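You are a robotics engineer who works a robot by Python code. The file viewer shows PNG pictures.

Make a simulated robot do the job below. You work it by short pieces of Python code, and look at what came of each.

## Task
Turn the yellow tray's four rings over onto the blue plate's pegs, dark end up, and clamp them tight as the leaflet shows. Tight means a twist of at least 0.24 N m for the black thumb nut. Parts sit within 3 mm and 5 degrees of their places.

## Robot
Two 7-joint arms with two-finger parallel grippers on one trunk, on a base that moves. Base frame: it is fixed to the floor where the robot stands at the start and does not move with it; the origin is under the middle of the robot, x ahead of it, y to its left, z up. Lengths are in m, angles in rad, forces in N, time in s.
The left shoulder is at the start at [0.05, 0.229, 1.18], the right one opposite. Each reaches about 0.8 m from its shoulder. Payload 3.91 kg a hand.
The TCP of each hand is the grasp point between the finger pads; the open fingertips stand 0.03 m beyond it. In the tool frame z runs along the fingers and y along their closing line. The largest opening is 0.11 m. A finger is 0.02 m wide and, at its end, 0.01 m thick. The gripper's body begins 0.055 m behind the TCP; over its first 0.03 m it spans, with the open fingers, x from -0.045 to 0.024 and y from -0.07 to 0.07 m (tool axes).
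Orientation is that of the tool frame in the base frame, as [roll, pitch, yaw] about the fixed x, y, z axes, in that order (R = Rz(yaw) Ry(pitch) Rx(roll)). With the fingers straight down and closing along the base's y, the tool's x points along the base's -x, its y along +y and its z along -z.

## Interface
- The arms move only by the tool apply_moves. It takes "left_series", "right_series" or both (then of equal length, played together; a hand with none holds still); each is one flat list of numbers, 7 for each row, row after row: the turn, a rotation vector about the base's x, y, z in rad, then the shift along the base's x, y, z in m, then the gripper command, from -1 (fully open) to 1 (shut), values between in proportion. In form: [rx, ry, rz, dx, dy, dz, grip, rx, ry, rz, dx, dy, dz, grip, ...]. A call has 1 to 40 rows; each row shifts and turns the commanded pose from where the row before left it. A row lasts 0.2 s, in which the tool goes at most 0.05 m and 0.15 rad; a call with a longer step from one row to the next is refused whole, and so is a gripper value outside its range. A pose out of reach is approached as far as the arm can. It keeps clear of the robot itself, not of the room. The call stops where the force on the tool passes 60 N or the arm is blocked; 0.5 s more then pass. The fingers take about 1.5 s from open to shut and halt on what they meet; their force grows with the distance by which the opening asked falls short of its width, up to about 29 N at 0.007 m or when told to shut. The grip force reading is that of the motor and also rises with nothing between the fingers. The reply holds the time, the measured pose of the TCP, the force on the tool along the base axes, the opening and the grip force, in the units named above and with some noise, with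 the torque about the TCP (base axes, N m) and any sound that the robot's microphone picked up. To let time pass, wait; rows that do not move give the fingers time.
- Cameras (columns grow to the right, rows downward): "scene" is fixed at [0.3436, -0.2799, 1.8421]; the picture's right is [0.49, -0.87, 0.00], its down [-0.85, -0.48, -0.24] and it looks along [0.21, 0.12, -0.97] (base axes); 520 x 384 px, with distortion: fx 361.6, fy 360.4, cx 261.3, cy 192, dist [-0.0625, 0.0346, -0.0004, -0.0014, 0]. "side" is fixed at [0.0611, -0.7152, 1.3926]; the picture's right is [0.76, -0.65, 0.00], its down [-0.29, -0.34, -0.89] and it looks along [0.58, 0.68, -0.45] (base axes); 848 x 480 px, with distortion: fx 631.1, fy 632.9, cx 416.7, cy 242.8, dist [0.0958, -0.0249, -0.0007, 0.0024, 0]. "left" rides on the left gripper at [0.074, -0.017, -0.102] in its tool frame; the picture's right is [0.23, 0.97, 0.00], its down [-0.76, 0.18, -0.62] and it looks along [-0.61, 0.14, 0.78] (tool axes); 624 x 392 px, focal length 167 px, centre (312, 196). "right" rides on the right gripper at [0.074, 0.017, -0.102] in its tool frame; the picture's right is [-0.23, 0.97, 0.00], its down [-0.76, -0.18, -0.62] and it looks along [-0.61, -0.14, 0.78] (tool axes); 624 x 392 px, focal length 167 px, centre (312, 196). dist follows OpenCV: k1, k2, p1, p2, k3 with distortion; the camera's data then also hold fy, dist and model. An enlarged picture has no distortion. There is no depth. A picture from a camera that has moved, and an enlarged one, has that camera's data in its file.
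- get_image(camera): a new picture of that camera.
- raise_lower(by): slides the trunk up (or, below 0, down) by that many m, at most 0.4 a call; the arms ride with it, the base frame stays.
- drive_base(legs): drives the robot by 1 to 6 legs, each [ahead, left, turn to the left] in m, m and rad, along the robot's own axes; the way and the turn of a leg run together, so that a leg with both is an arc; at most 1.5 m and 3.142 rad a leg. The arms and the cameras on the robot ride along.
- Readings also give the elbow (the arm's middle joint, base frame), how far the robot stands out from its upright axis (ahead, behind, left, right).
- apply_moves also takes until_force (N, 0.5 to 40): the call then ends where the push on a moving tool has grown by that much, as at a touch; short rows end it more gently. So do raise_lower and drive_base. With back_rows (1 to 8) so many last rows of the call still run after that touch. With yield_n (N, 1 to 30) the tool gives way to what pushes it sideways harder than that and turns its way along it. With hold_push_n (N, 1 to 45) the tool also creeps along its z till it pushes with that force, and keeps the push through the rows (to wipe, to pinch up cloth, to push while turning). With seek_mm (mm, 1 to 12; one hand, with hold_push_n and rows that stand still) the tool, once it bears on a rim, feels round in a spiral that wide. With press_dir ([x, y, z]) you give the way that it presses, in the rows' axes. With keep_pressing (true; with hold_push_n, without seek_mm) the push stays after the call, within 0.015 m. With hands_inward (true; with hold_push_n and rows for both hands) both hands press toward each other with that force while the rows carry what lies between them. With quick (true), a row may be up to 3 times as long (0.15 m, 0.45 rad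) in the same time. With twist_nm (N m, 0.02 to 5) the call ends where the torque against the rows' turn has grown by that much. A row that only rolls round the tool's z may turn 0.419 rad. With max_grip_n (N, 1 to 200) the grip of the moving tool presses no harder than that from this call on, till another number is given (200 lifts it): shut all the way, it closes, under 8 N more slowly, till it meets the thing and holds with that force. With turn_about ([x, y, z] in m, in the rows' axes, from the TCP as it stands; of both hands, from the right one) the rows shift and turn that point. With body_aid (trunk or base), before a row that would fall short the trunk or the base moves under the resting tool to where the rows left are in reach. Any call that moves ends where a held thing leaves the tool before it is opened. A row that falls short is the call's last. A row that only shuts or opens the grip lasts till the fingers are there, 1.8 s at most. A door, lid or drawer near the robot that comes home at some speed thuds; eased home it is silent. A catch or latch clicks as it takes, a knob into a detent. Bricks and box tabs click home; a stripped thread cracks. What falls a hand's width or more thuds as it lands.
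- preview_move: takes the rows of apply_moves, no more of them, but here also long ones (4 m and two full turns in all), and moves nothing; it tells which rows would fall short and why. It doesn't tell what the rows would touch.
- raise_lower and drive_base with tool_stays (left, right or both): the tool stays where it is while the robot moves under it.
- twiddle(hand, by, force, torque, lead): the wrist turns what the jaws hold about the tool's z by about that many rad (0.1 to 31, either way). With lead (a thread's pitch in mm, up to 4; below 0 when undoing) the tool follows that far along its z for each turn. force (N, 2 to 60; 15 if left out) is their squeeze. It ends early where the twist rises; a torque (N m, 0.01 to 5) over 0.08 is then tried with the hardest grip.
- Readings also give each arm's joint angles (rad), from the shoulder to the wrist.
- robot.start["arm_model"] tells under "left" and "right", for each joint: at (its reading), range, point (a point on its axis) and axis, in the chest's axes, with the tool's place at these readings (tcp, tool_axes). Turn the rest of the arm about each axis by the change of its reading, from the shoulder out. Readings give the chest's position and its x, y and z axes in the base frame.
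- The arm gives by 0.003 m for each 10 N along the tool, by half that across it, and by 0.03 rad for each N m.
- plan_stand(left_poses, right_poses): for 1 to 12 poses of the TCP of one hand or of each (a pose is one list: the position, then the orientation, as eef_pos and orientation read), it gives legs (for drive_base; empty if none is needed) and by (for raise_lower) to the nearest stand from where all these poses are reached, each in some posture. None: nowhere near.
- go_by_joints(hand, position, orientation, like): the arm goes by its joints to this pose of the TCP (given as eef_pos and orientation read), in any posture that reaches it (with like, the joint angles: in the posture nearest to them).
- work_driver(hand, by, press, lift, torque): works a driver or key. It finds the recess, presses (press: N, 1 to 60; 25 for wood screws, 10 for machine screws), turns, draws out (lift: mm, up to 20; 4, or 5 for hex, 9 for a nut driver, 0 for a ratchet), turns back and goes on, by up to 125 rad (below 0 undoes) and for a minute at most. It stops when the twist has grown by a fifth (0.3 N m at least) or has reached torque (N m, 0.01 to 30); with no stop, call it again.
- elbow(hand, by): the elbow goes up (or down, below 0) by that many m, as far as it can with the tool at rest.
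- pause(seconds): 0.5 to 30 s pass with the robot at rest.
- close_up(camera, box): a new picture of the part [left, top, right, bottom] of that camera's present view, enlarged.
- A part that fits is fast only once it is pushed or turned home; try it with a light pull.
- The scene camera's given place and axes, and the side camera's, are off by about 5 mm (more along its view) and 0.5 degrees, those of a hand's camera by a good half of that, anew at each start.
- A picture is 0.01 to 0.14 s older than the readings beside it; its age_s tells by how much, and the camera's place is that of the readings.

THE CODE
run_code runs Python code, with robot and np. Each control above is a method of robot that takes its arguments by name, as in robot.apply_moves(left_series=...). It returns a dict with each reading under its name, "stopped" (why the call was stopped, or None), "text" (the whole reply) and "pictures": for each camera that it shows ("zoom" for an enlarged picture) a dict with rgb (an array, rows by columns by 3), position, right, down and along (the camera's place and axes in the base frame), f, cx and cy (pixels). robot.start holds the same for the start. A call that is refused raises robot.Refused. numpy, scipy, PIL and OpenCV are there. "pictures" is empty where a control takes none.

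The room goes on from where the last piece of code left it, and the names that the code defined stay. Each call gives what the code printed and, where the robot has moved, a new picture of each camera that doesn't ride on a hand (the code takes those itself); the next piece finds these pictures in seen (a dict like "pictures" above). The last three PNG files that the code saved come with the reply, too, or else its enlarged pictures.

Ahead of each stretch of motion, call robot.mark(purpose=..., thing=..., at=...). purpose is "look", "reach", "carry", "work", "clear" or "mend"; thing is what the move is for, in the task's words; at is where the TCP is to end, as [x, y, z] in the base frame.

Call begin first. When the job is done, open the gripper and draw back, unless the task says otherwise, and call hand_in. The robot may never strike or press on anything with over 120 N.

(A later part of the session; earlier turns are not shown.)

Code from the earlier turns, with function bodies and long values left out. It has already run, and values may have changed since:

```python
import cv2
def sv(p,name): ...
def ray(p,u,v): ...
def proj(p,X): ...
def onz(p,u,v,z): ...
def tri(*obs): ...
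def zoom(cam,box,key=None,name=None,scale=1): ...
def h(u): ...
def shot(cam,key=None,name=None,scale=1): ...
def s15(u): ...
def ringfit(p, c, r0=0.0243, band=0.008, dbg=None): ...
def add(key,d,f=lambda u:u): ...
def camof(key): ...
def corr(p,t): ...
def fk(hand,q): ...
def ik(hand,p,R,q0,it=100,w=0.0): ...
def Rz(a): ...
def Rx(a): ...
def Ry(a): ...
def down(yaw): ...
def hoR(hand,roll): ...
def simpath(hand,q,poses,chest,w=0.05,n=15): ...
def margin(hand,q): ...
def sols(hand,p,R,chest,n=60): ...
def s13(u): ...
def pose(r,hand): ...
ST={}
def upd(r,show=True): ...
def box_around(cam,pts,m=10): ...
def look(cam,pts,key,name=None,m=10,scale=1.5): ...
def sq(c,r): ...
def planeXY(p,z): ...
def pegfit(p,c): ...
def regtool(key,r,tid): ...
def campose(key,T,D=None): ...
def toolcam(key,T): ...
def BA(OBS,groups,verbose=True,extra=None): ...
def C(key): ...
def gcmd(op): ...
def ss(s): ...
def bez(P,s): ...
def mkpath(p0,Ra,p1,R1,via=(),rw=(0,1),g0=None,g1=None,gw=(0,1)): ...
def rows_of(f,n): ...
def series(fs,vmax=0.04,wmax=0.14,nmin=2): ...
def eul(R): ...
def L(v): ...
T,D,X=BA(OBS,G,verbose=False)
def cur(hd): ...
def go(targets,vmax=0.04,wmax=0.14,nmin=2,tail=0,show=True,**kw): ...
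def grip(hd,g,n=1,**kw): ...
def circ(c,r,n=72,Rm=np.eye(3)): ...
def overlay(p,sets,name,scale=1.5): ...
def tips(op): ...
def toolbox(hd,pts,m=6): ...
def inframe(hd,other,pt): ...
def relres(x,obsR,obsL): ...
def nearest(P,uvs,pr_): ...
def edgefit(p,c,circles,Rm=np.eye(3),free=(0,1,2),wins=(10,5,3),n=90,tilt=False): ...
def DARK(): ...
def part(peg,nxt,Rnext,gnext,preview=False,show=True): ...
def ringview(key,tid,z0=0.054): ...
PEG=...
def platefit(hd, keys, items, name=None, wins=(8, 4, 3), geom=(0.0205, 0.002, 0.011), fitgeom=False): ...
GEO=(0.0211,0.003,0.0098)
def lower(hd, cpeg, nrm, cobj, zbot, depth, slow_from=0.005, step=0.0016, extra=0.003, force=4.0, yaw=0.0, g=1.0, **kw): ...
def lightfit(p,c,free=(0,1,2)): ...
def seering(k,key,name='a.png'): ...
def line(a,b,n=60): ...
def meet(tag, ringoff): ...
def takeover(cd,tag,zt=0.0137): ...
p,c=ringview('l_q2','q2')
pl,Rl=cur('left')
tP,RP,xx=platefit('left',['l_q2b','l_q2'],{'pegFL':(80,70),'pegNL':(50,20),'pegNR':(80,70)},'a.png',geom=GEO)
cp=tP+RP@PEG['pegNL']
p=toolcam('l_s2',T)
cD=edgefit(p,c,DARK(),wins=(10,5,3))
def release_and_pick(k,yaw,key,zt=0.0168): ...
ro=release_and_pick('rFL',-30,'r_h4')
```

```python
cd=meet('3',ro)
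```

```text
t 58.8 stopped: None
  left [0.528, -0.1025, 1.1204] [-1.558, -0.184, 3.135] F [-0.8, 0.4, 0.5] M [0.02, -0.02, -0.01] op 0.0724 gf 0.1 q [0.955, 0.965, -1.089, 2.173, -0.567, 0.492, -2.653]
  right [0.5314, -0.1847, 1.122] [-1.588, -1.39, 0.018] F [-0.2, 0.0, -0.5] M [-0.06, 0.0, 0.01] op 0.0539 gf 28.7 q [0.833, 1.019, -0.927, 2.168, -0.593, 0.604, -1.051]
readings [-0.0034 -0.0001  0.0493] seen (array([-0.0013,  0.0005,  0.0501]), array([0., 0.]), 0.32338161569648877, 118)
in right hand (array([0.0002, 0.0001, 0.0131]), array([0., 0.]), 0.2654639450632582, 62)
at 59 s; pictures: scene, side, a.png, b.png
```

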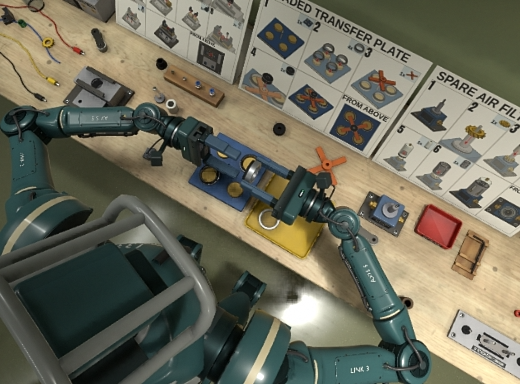

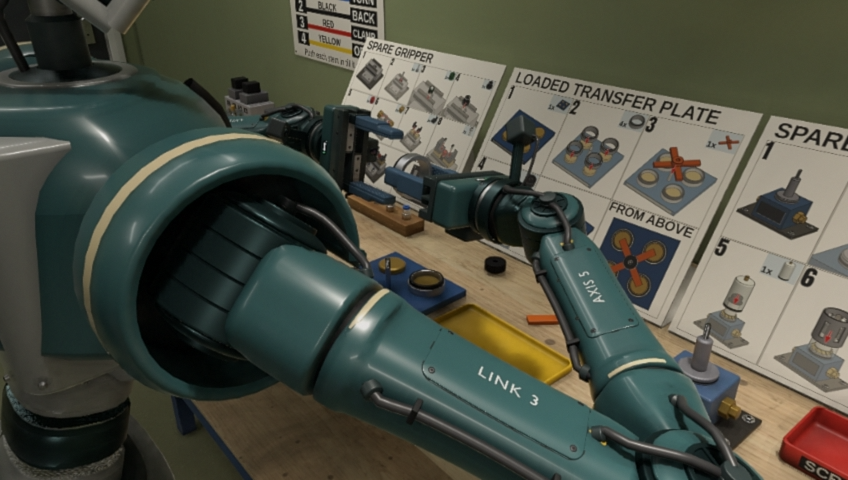

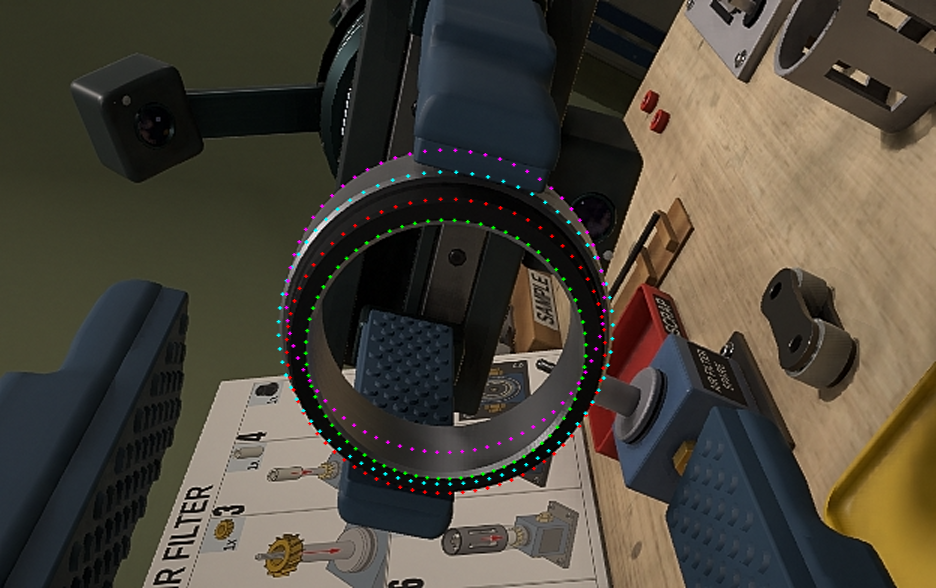

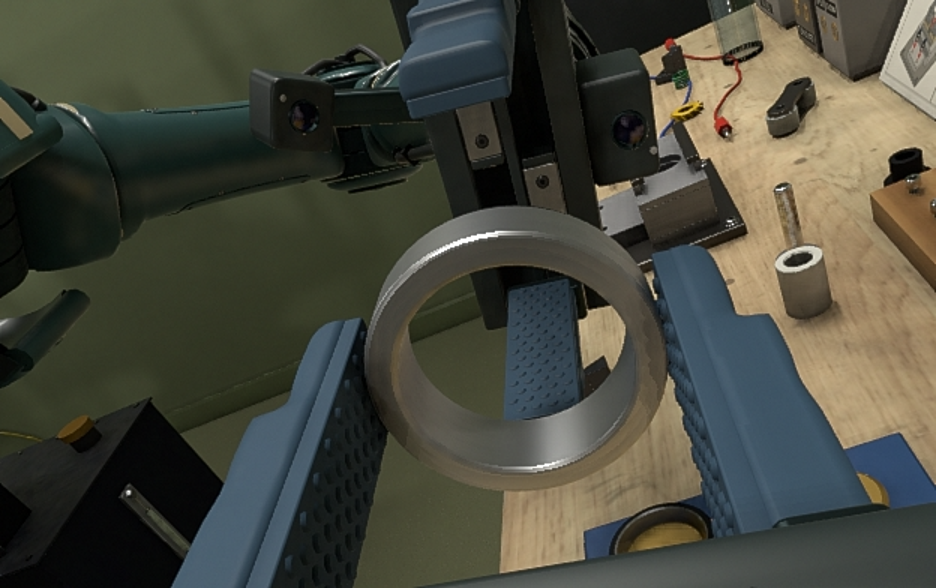

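```python
ok=takeover(np.r_[cd[:2]*0.7,cd[2]],'3'); print(ok)
```

```text
t 60.0 stopped: None
  left [0.5302, -0.1385, 1.1202] [-1.56, -0.185, 3.135] F [-0.3, 0.2, 0.1] M [-0.02, 0.01, -0.03] op 0.0724 gf 0.1 q [1.035, 0.857, -1.187, 2.155, -0.661, 0.394, -2.571]
  right [0.5315, -0.1849, 1.1219] [-1.594, -1.39, 0.024] F [-0.6, 0.2, -1.3] M [-0.01, 0.0, 0.01] op 0.0539 gf 29.0 q [0.833, 1.019, -0.927, 2.168, -0.595, 0.606, -1.051]
before shutting (array([ 0.0001, -0.0005,  0.0131]), array([0., 0.]), 0.3109062657733441, 117)
t 61.1 stopped: None
  left [0.5302, -0.138, 1.1199] [-1.553, -0.178, 3.135] F [0.4, -0.6, -0.4] M [0.0, 0.0, 0.03] op 0.0541 gf 28.9 q [1.023, 0.855, -1.176, 2.154, -0.66, 0.398, -2.583]
  right [0.5314, -0.1848, 1.1219] [-1.594, -1.39, 0.024] F [0.5, 0.6, -1.0] M [-0.04, -0.01, 0.01] op 0.0539 gf 28.8 q [0.833, 1.019, -0.927, 2.168, -0.595, 0.604, -1.051]
t 61.7 stopped: None
  left [0.5303, -0.1379, 1.1199] [-1.555, -0.18, 3.135] F [0.0, -0.3, 0.6] M [0.04, -0.02, 0.01] op 0.0541 gf 28.6 q [1.023, 0.855, -1.178, 2.154, -0.66, 0.398, -2.583]
  right [0.5315, -0.1848, 1.122] [-1.594, -1.39, 0.024] F [-1.1, -0.2, 0.0] M [0.03, -0.01, 0.02] op 0.0681 gf 0.0 q [0.833, 1.019, -0.927, 2.166, -0.595, 0.604, -1.051]
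held (array([ 0.0001, -0.0006,  0.0139]), array([0., 0.]), 0.527597613441368, 119)
True
at 62 s; pictures: scene, side, a.png, b.png
```

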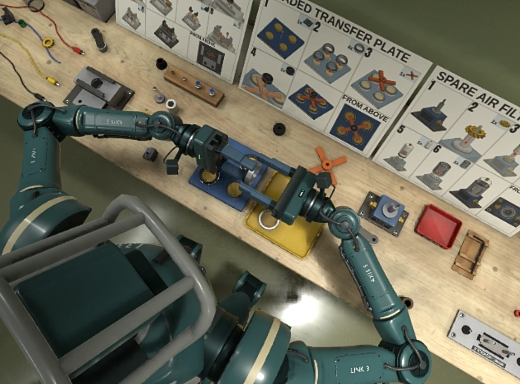

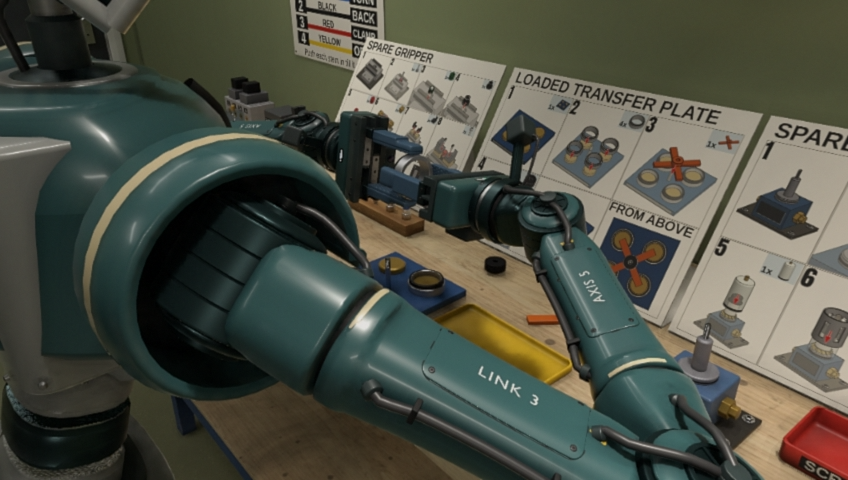

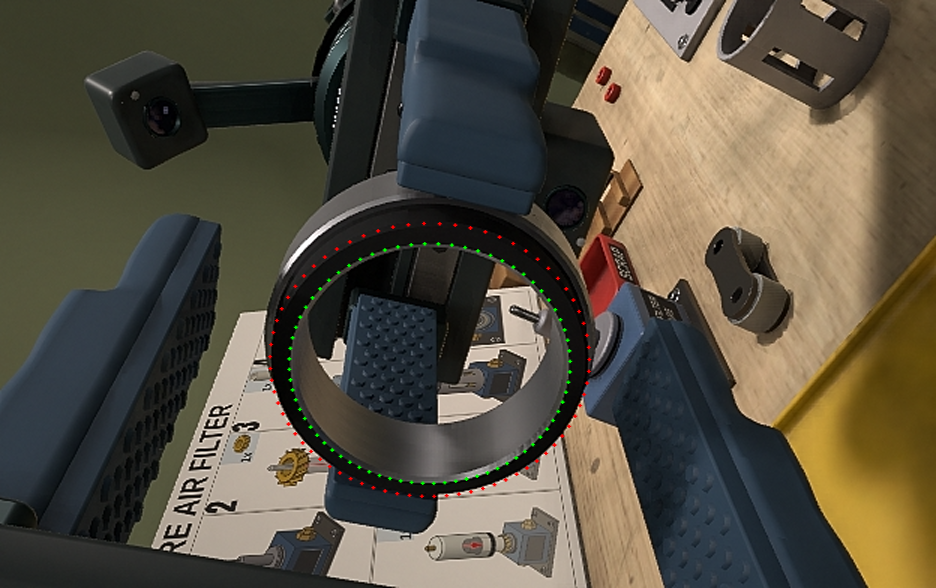

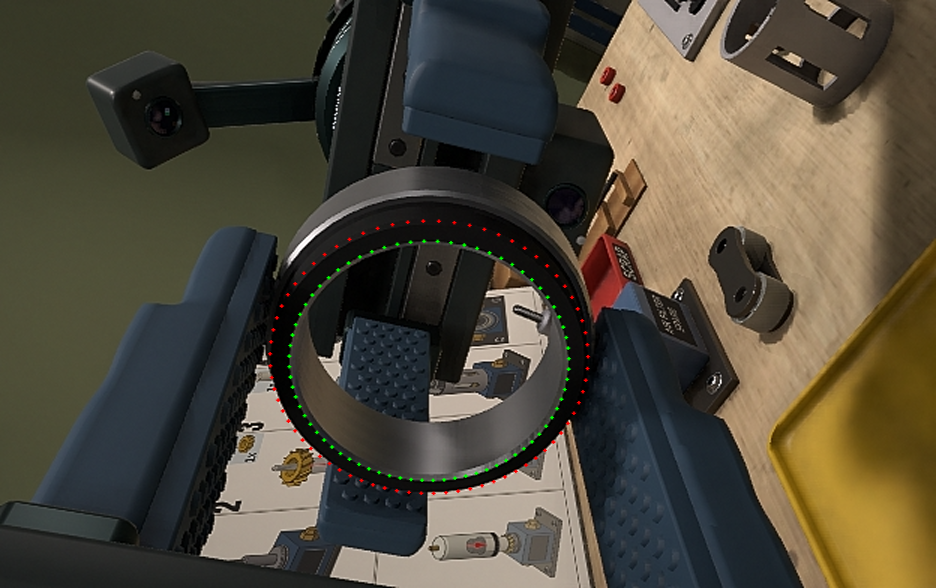

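```python
hl=part('pegFL',X['rNL']+[0,0,0.056],down(-45),gcmd(0.068))
def seepeg(k,tag,items):
    p,c=ringview('l_q'+tag,'q'+tag)
    pl,Rl=cur('left')
    zoom('left',toolbox('left',[Rl.T@(q-pl) for kk in PEG for q in sq(X[kk],.024)],3),'l_qb'+tag)
    tP,RP,xx=platefit('left',['l_qb'+tag,'l_q'+tag],items,'a.png',geom=GEO)
    cp=tP+RP@PEG[k]; print('peg in tool',cp,'normal',RP[:,2],'by readings',Rl.T@(X[k]-pl))
    overlay(p,[circ(c,0.0222),circ(cp+[0,0,.003],0.0211),circ(cp+[0,0,.0098],0.0211)],'b.png',1.5)
    return c,cp,RP
c,cp,RP=seepeg('pegFL','3',{'pegFL':(50,20),'pegNR':(80,70)})
cr=seering('rNL','r_h5','c.png')
```

```text
t 66.7 stopped: None
  left [0.5972, -0.0337, 0.977] [3.137, -0.006, -3.14] F [0.8, 0.5, 0.1] M [0.0, 0.0, -0.02] op 0.0541 gf 28.6 q [1.756, 0.527, -1.847, 1.822, -1.456, 1.361, -1.88]
  right [0.4954, -0.231, 0.9753] [3.139, -0.005, 2.359] F [0.4, -0.2, -0.6] M [0.02, -0.02, -0.01] op 0.0681 gf 0.1 q [1.398, 0.654, -1.456, 2.224, -1.676, 1.655, -0.801]
(array([0.0004, 0.0003, 0.0008]), array([-0.0012, -0.0005, -0.0009]))
ring in hand (array([ 0.0003, -0.0006,  0.0137]), array([0., 0.]), 0.45669422290269185, 119)
plate fit [-0.0001 -0.0008 -0.0015  0.0038  0.0033 -0.0014  0.0211  0.003   0.0098] med 0.46 [('pegFL', 25), ('pegFL', 8), ('pegNR', 20), ('pegNR', 28), ('pegFL', 25), ('pegFL', 8), ('pegNR', 0), ('pegNR', 0)]
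peg in tool [-0.0015 -0.0006  0.0525] normal [ 0.0027  0.0084 -1.    ] by readings [-0.0014  0.0001  0.0538]
by readings [0.0006 0.0001 0.0548] seen (array([0.0005, 0.0002, 0.0554]), array([0., 0.]), 1.06570541936359, 134) world [ 0.4951 -0.2302  0.9199]
at 67 s; pictures: scene, side, a.png, b.png, c.png
```

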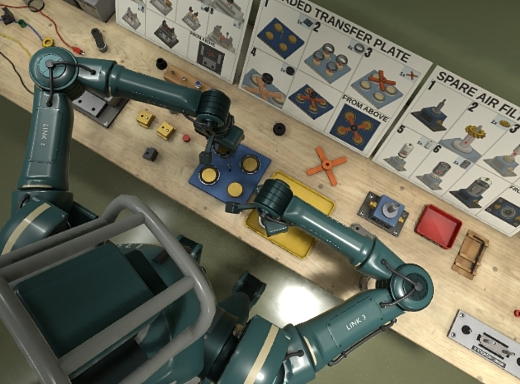

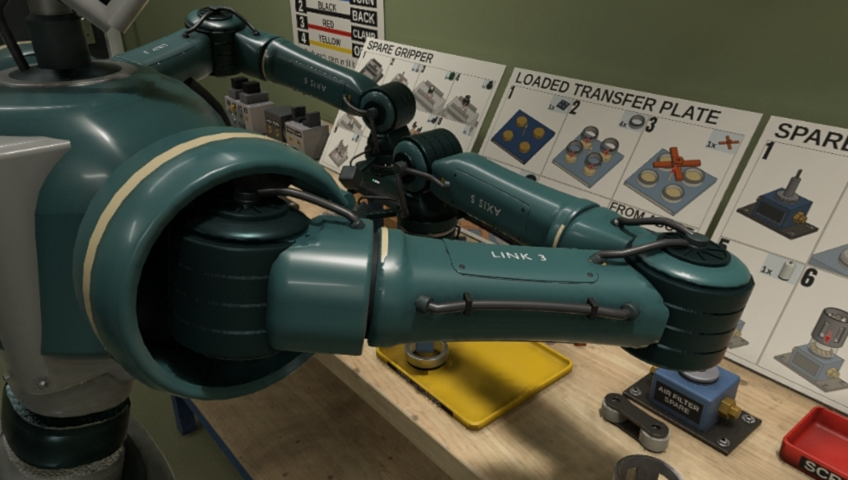

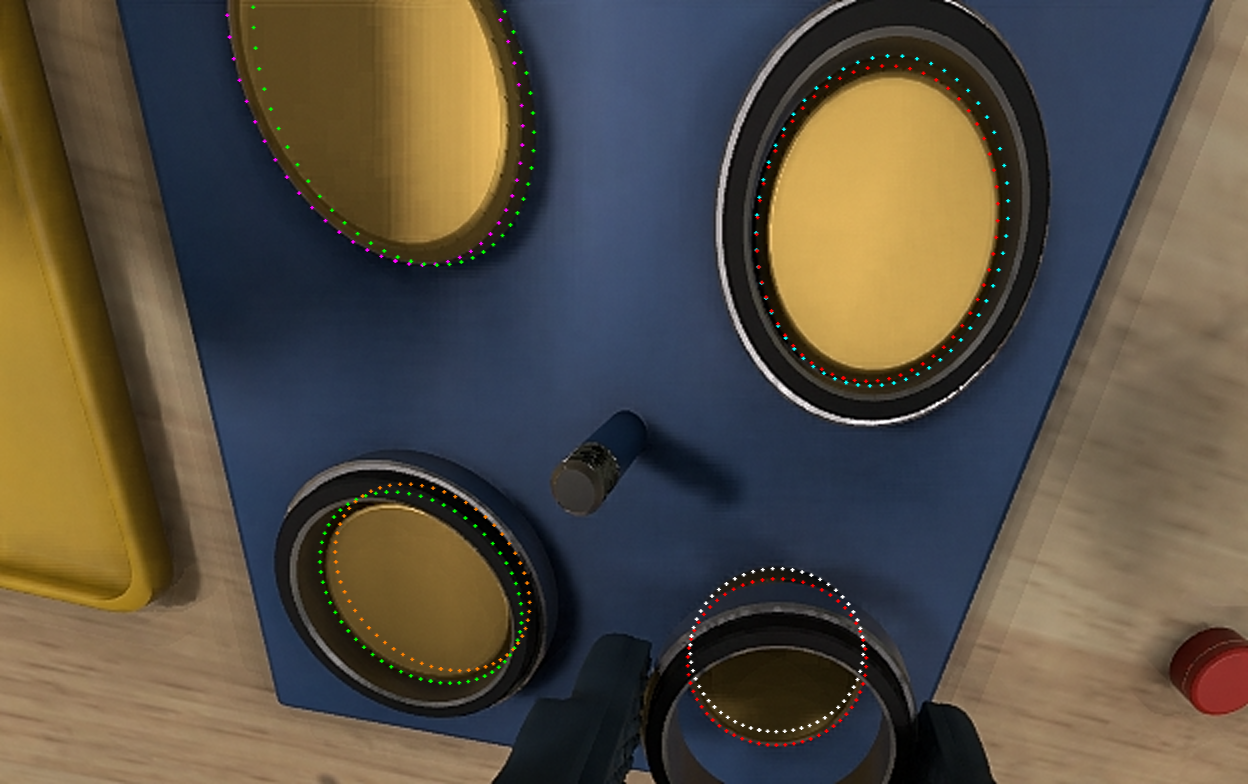

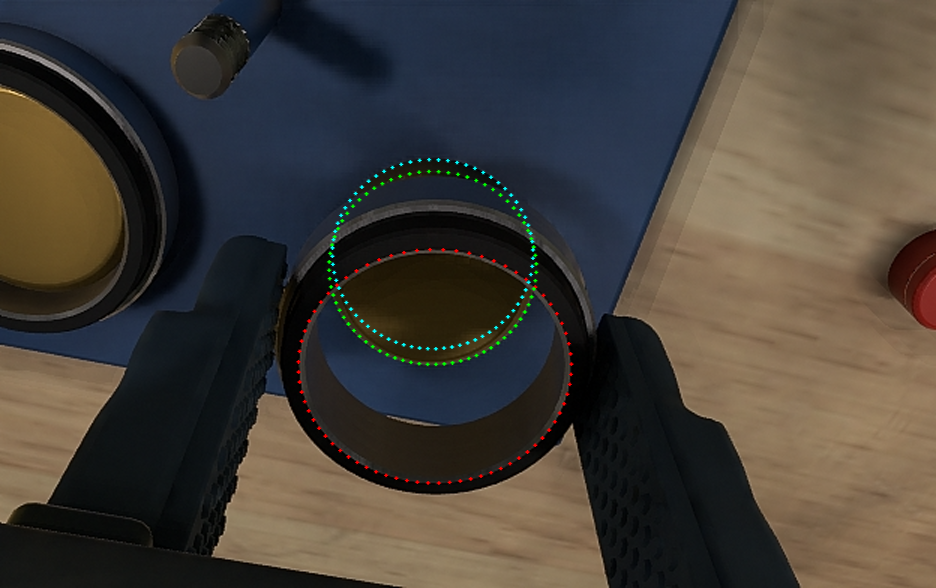

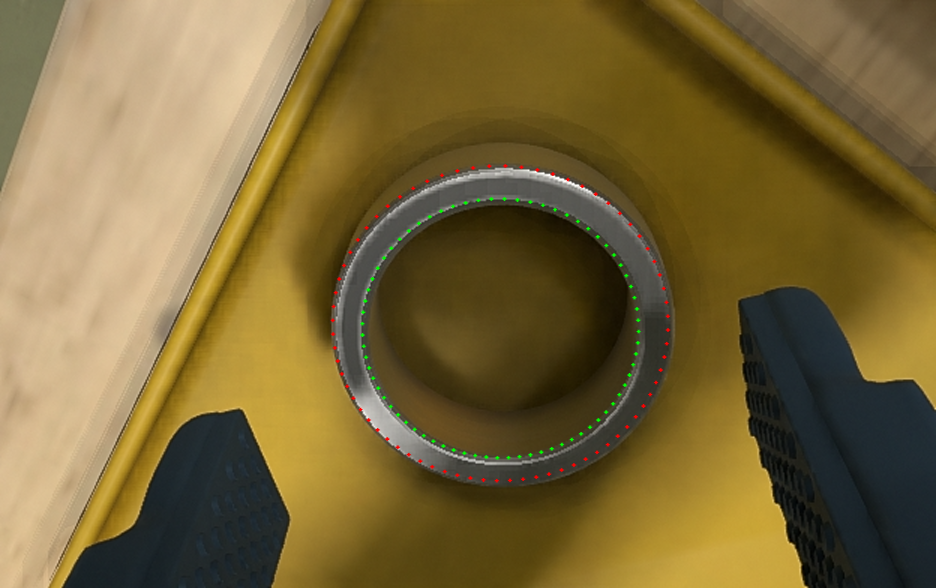

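```python
def place(k,c,cp,RP,tag,gain=0.65):
    cp2=np.r_[c[:2]+gain*(cp[:2]-c[:2]),cp[2]]
    robot.mark(purpose='carry',thing='ring, dark end up, onto its peg',at=L(X[k]+[0,0,0.023]))
    r,ex=lower('left',cp2,RP[:,2],c,c[2]+0.0175,0.0098,force=4.5)
    zoom('left',toolbox('left',sq([0,0,.02],.045)),'l_s'+tag)
    p=toolcam('l_s'+tag,T); cD=edgefit(p,c,DARK(),wins=(10,5,3)); print(cD)
    overlay(p,[circ(cD[0],0.0222)],'a.png',1.5)
place('pegFL',c,cp,RP,'3')
```

```text
shift [ 0.0009  0.0003 -0.0213] expected end [ 0.5981 -0.0334  0.9459] 16
t 70.5 stopped: stopped in row 16 (left hand): the force on the tool changed by as much as was asked; the commanded pose now lies on the row's line, as far along as the tool got
  left [0.598, -0.0336, 0.9472] [-3.139, 0.0, -3.139] F [-0.4, 0.4, -0.3] M [-0.01, 0.01, 0.0] op 0.0541 gf 28.5 q [1.707, 0.518, -1.89, 1.813, -1.511, 1.295, -1.873]
  right [0.4953, -0.2311, 0.9754] [3.139, -0.005, 2.359] F [0.1, 0.2, 0.7] M [-0.01, -0.01, 0.01] op 0.0681 gf 0.0 q [1.395, 0.654, -1.459, 2.224, -1.679, 1.653, -0.801]
(array([-0.    , -0.0005,  0.014 ]), array([0., 0.]), 0.49400048570764565, 120)
at 70 s; pictures: scene, side, a.png
```

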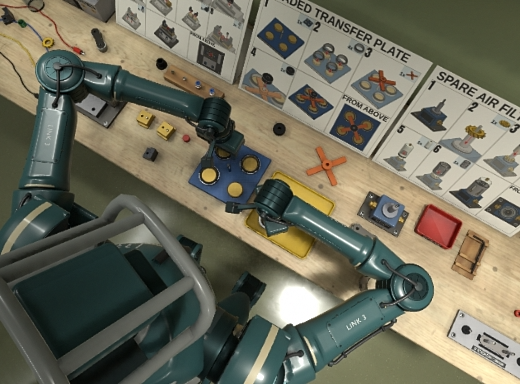

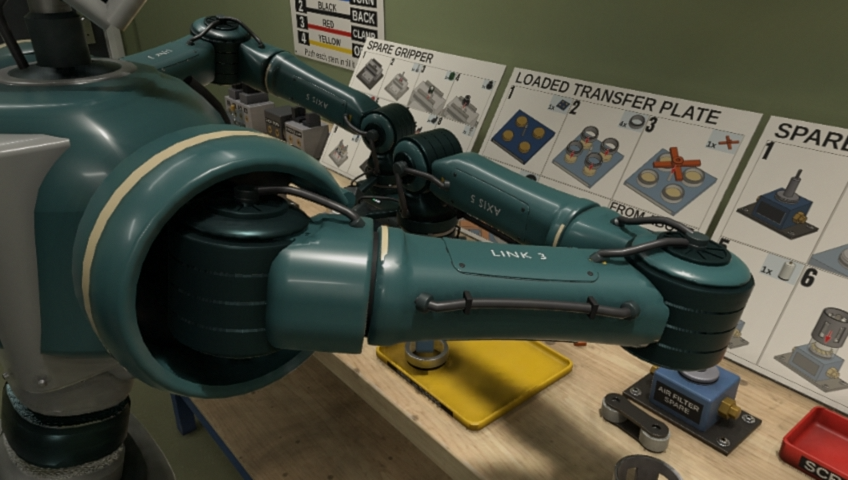

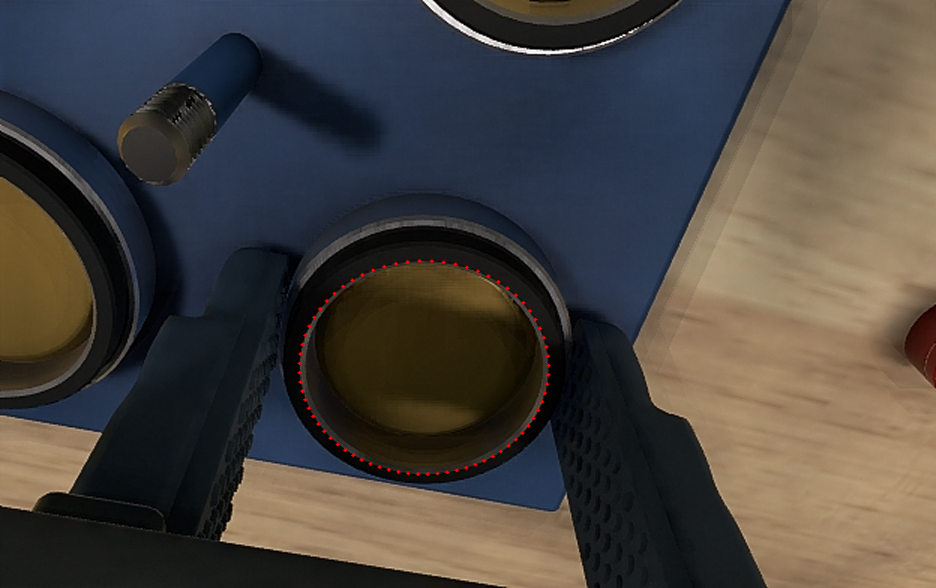

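```python
def release_and_pick(k,yaw,key,zt=0.0168):
    pr,Rr=cur('right'); pl,Rl=cur('left'); c0=Rr.T@(X[k]-pr)
    f=lightfit(toolcam(key,T),c0,free=(0,1)); print('ring',c0,f)
    d=Rr@f[0]; hovc=X[k]+[0,0,0.056]
    dl=0.5*d+0.5*(X[k]-hovc); gp=pr+np.r_[dl[:2],0.5*(X[k][2]+zt-pr[2])+0.5*(zt-0.056)]
    robot.mark(purpose='reach',thing='last ring in the yellow tray',at=L(gp))
    r=go({'right':dict(p=gp,R=down(yaw),via=[np.r_[gp[:2],pr[2]-0.015]]),'left':dict(p=pl,g=gcmd(0.069),gw=(0,0.2))},vmax=0.012)
    if r['stopped'] or np.linalg.norm(ST['right_contact_force'])>2.6: print('check'); return None
    grip('right',1.0)
    zoom('right',toolbox('right',sq([0,0,.02],.045)),key+'g','c.png',1.5)
    e=edgefit(toolcam(key+'g',T),[0.0015,0,zt-0.0025],[(0.0272,0.001,110,250,0),(0.0272,0.011,-55,55,0)],wins=(10,5,3)); print('in right hand',e)
    return e[0]*[1,0,1]+[-0.0015,0,0.0025]
ro=release_and_pick('rNL',-45,'r_h5'); print(ro)
if ro is not None and 0.052<ST['right_opening']<0.056 and ro[2]<0.0185 and abs(ro[0])<0.004 and np.linalg.norm(ST['right_contact_force'])<2.5:
    cd=meet('4',ro)
```

```text
ring [0.0006 0.0003 0.0549] (array([0.0008, 0.0002, 0.0549]), array([0., 0.]), 1.029220943526394, 123)
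t 72.0 stopped: None
  left [0.5999, -0.0339, 0.9463] [-3.139, 0.0, -3.139] F [0.1, -0.4, 0.0] M [-0.01, 0.02, -0.01] op 0.0691 gf 0.0 q [1.707, 0.518, -1.89, 1.812, -1.511, 1.295, -1.876]
  right [0.494, -0.2316, 0.9347] [3.14, 0.002, 2.358] F [-1.1, -1.6, -0.3] M [0.0, -0.03, 0.02] op 0.0681 gf 0.0 q [1.319, 0.653, -1.531, 2.204, -1.801, 1.6, -0.813]
t 73.0 stopped: None
  left [0.5999, -0.0341, 0.9463] [-3.139, 0.0, -3.139] F [0.3, 0.3, 0.3] M [-0.02, -0.01, -0.01] op 0.0691 gf 0.0 q [1.707, 0.518, -1.89, 1.812, -1.511, 1.295, -1.876]
  right [0.4939, -0.2311, 0.934] [3.14, 0.002, 2.358] F [0.0, -1.2, -0.2] M [0.03, 0.02, 0.01] op 0.0542 gf 28.6 q [1.319, 0.653, -1.529, 2.204, -1.799, 1.6, -0.813]
in right hand (array([0.0017, 0.0001, 0.0118]), array([0., 0.]), 0.2934923260633267, 62)
[0.0002 0.     0.0143]
t 77.4 stopped: None
  left [0.5275, -0.1028, 1.1231] [-1.559, -0.173, 3.136] F [-0.7, -0.5, 0.3] M [0.03, 0.0, 0.02] op 0.0691 gf 0.0 q [0.998, 0.974, -1.141, 2.173, -0.511, 0.475, -2.716]
  right [0.5309, -0.1842, 1.1222] [-1.55, -1.389, -0.023] F [0.9, -0.9, -0.8] M [-0.03, -0.01, 0.03] op 0.0539 gf 29.0 q [0.764, 0.991, -0.857, 2.169, -0.658, 0.62, -1.009]
readings [-0.0038  0.0005  0.0496] seen (array([-0.0014,  0.001 ,  0.0483]), array([0., 0.]), 0.48958200211828495, 119)
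in right hand (array([0.0019, 0.0001, 0.0118]), array([0., 0.]), 0.25078965687839916, 62)
at 77 s; pictures: scene, side, c.png, a.png, b.png
```

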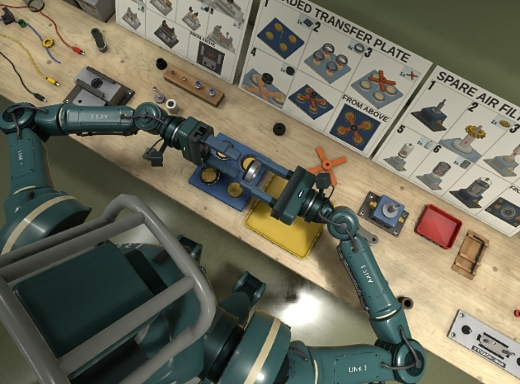

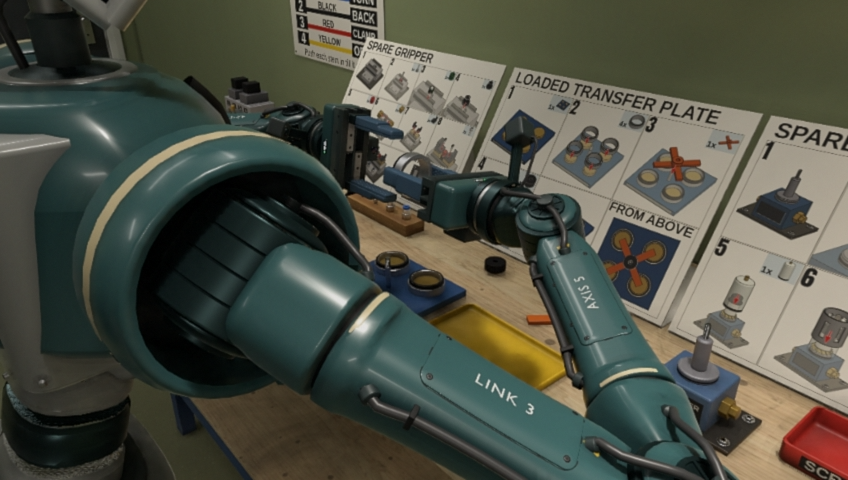

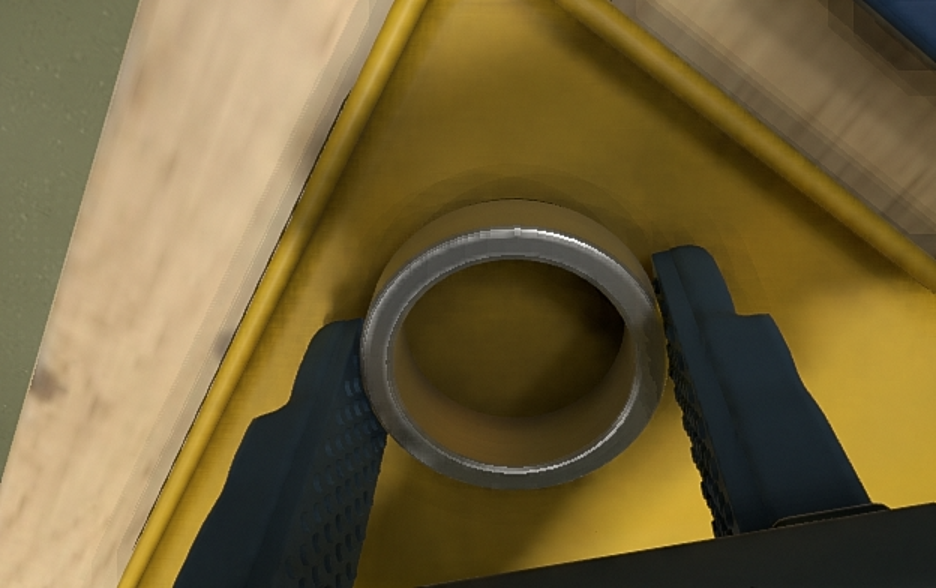

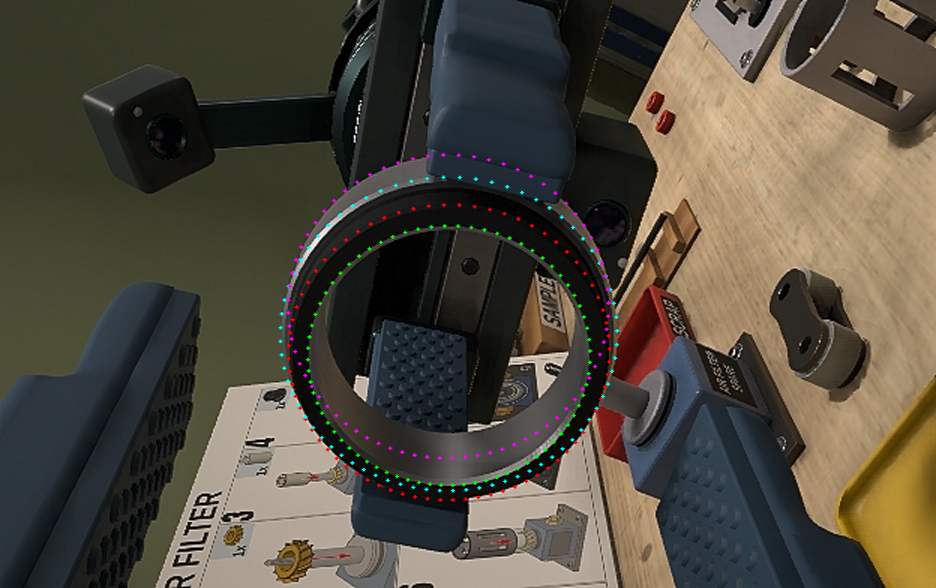

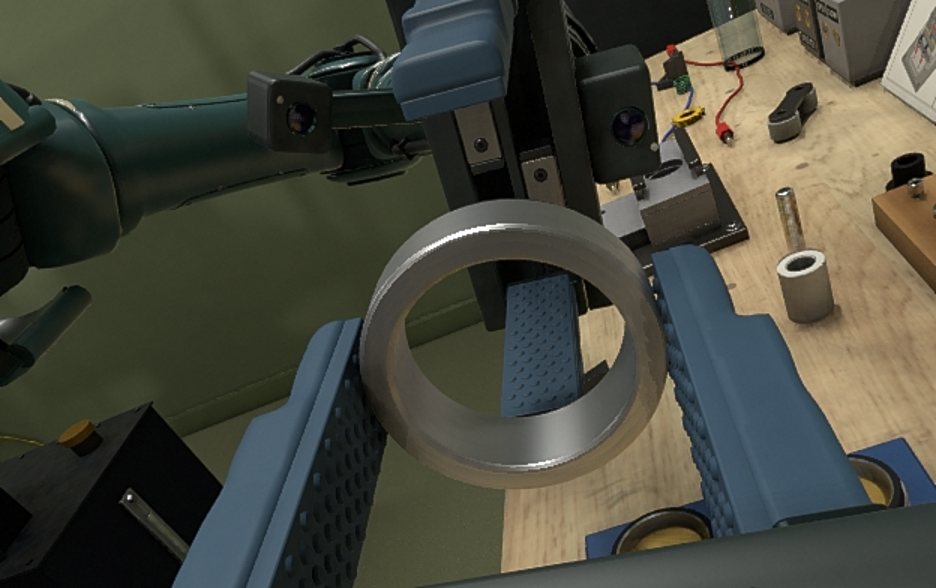

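```python
ok=takeover(np.r_[cd[:2]*0.7,cd[2]],'4'); print(ok)
ps=corr(robot.start['pictures']['scene'],T['scene']); pd=corr(robot.start['pictures']['side'],T['side'])
def und(p,u,v):
    K=np.array([[p['f'],0,p['cx']],[0,p.get('fy',p['f']),p['cy']],[0,0,1]]); x=cv2.undistortPoints(np.array([[[u,v]]],float),K,np.array(p['dist'],float))[0,0]
    return p,p['cx']+p['f']*x[0],p['cy']+p['f']*x[1]
print(tri(und(ps,433,62),und(pd,762,113)),tri(und(ps,370,156),und(pd,665,326)))
p=C('sc_cross'); E=np.array([onz(p,h(u),h(v),0.906) for u,v in [(551,353),(601,333),(830,428),(850,472),(761,690),(712,712),(480,612),(459,566)]])
mid=(E[::2]+E[1::2])/2; print(mid,mid.mean(0),X['cross'])
print([np.degrees(np.arctan2(*(mid[i]-mid[i+2])[1::-1])) for i in (0,1)])
p=C('sd_cross'); print('arm end side view',[(z,onz(p,568,425,z)) for z in(.904,.905,.906,.907)],onz(p,568,438,0.8994))
```

```text
t 79.3 stopped: None
  left [0.529, -0.1384, 1.121] [-1.559, -0.173, 3.135] F [-0.5, -0.5, -0.2] M [0.0, 0.0, 0.02] op 0.0691 gf 0.0 q [1.063, 0.867, -1.227, 2.155, -0.595, 0.382, -2.648]
  right [0.5308, -0.1843, 1.122] [-1.559, -1.39, -0.008] F [-0.2, 0.4, -1.3] M [-0.04, 0.02, -0.02] op 0.0539 gf 28.7 q [0.766, 0.991, -0.859, 2.168, -0.658, 0.621, -1.007]
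before shutting (array([ 0.0001, -0.0018,  0.0136]), array([0., 0.]), 0.5179836777600607, 116)
t 80.9 stopped: None
  left [0.5297, -0.1385, 1.1224] [-1.554, -0.171, 3.135] F [1.5, 0.3, 2.9] M [-0.04, -0.01, 0.03] op 0.0539 gf 28.9 q [1.059, 0.867, -1.223, 2.157, -0.595, 0.379, -2.649]
  right [0.5304, -0.1845, 1.1217] [-1.58, -1.391, 0.011] F [-1.0, -1.1, -4.7] M [-0.11, -0.02, 0.05] op 0.0539 gf 29.2 q [0.768, 0.993, -0.86, 2.168, -0.66, 0.623, -1.005]
t 81.5 stopped: None
  left [0.5289, -0.1391, 1.12] [-1.559, -0.172, 3.135] F [0.5, 0.4, -0.6] M [0.02, -0.01, 0.04] op 0.0539 gf 28.9 q [1.059, 0.866, -1.227, 2.157, -0.597, 0.379, -2.649]
  right [0.5297, -0.1838, 1.1225] [-1.58, -1.392, 0.007] F [1.0, 0.2, 0.1] M [-0.02, 0.03, 0.01] op 0.068 gf 0.0 q [0.773, 0.995, -0.864, 2.175, -0.665, 0.614, -0.997]
held (array([ 0.0002, -0.0006,  0.0137]), array([0., 0.]), 0.5382865273592365, 119)
True
(array([ 0.9327, -0.385 ,  1.1658]), [0.0009175637505241301, 0.0009175637505241432]) (array([ 0.7906, -0.3854,  0.9013]), [0.0011196941898349879, 0.0011196941898348365])
[[ 0.7395 -0.2489  0.906 ]
 [ 0.7483 -0.33    0.906 ]
 [ 0.6667 -0.3379  0.906 ]
 [ 0.6584 -0.2569  0.906 ]] [ 0.7032 -0.2934  0.906 ] [ 0.7038 -0.2929  0.9166]
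[np.float64(50.71840185928751), np.float64(-39.07963223573197)]
arm end side view [(0.904, array([ 0.6684, -0.3368,  0.904 ])), (0.905, array([ 0.6671, -0.3375,  0.905 ])), (0.906, array([ 0.6659, -0.3383,  0.906 ])), (0.907, array([ 0.6646, -0.3391,  0.907 ]))] [ 0.6686 -0.3372  0.8994]
at 82 s; pictures: scene, side, a.png, b.png
```

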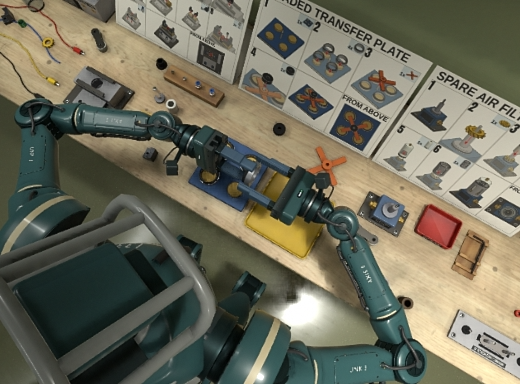

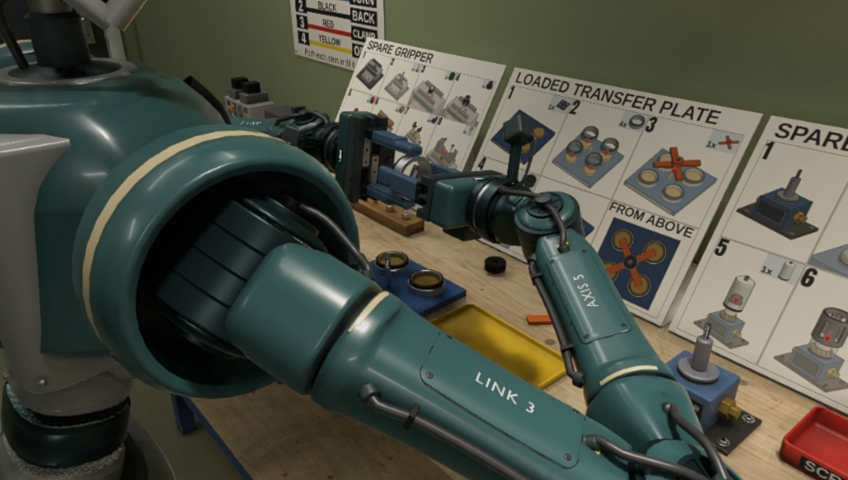

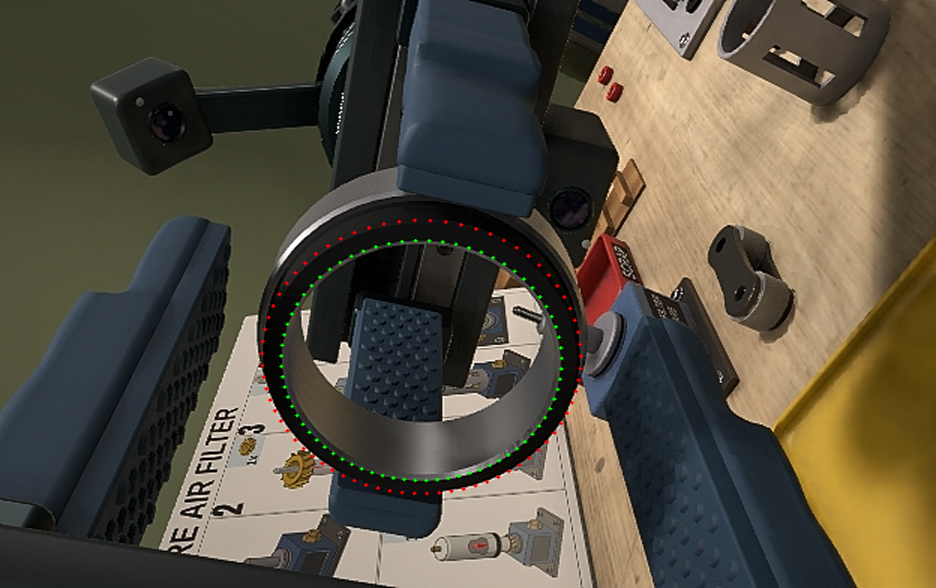

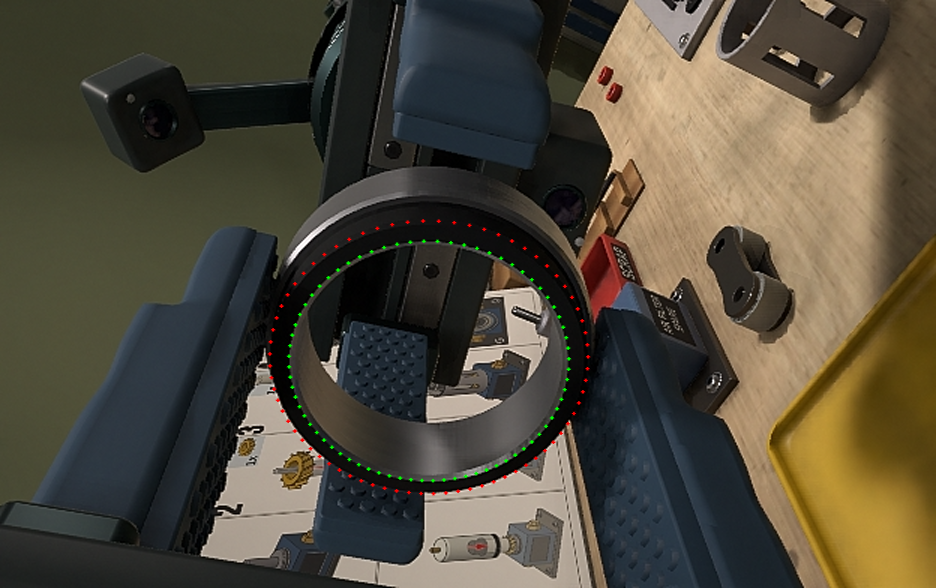

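```python
X['cross']=np.array([0.7035,-0.2931,0.9166]); YC=50.8-90
hl=part('pegNR',X['cross']+[0,0,0.056],down(YC),gcmd(0.044))
c,cp,RP=seepeg('pegNR','4',{'pegNR':(50,20)})
pr,Rr=cur('right'); c0=Rr.T@(X['cross']-pr); print(c0)
zoom('right',toolbox('right',sq(c0+[0,0,.012],.055)),'r_c1'); regtool('r_c1',ST,'c1')
overlay(toolcam('r_c1',T),[circ(c0,0.014),circ(c0,0.0045,24)],'c.png',2)
```

```text
t 86.6 stopped: None
  left [0.5188, -0.1121, 0.9786] [-3.136, 0.001, -3.136] F [-0.6, -0.1, 0.4] M [-0.01, 0.02, 0.03] op 0.0539 gf 28.7 q [1.948, 0.265, -2.0, 1.977, -1.344, 1.138, -1.552]
  right [0.7052, -0.2933, 0.9746] [3.141, -0.008, 2.455] F [0.2, 0.1, -1.1] M [-0.02, 0.01, 0.03] op 0.0442 gf 0.0 q [1.405, 0.543, -1.377, 1.391, -1.724, 1.651, -1.628]
(array([-0.001 ,  0.0009,  0.0011]), array([ 0.0008, -0.0007, -0.0011]))
ring in hand (array([ 0.0003, -0.0006,  0.0137]), array([0., 0.]), 0.5037094285458608, 117)
plate fit [-0.0011 -0.0005  0.0009 -0.0001  0.0002 -0.      0.0211  0.003   0.0098] med 0.26 [('pegNR', 25), ('pegNR', 10), ('pegNR', 25), ('pegNR', 10)]
peg in tool [-0.0011 -0.0019  0.0562] normal [-0.0012 -0.0056 -1.    ] by readings [ 0.     -0.0015  0.0553]
[ 0.001 -0.001  0.058]
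at 87 s; pictures: scene, side, a.png, b.png, c.png
```

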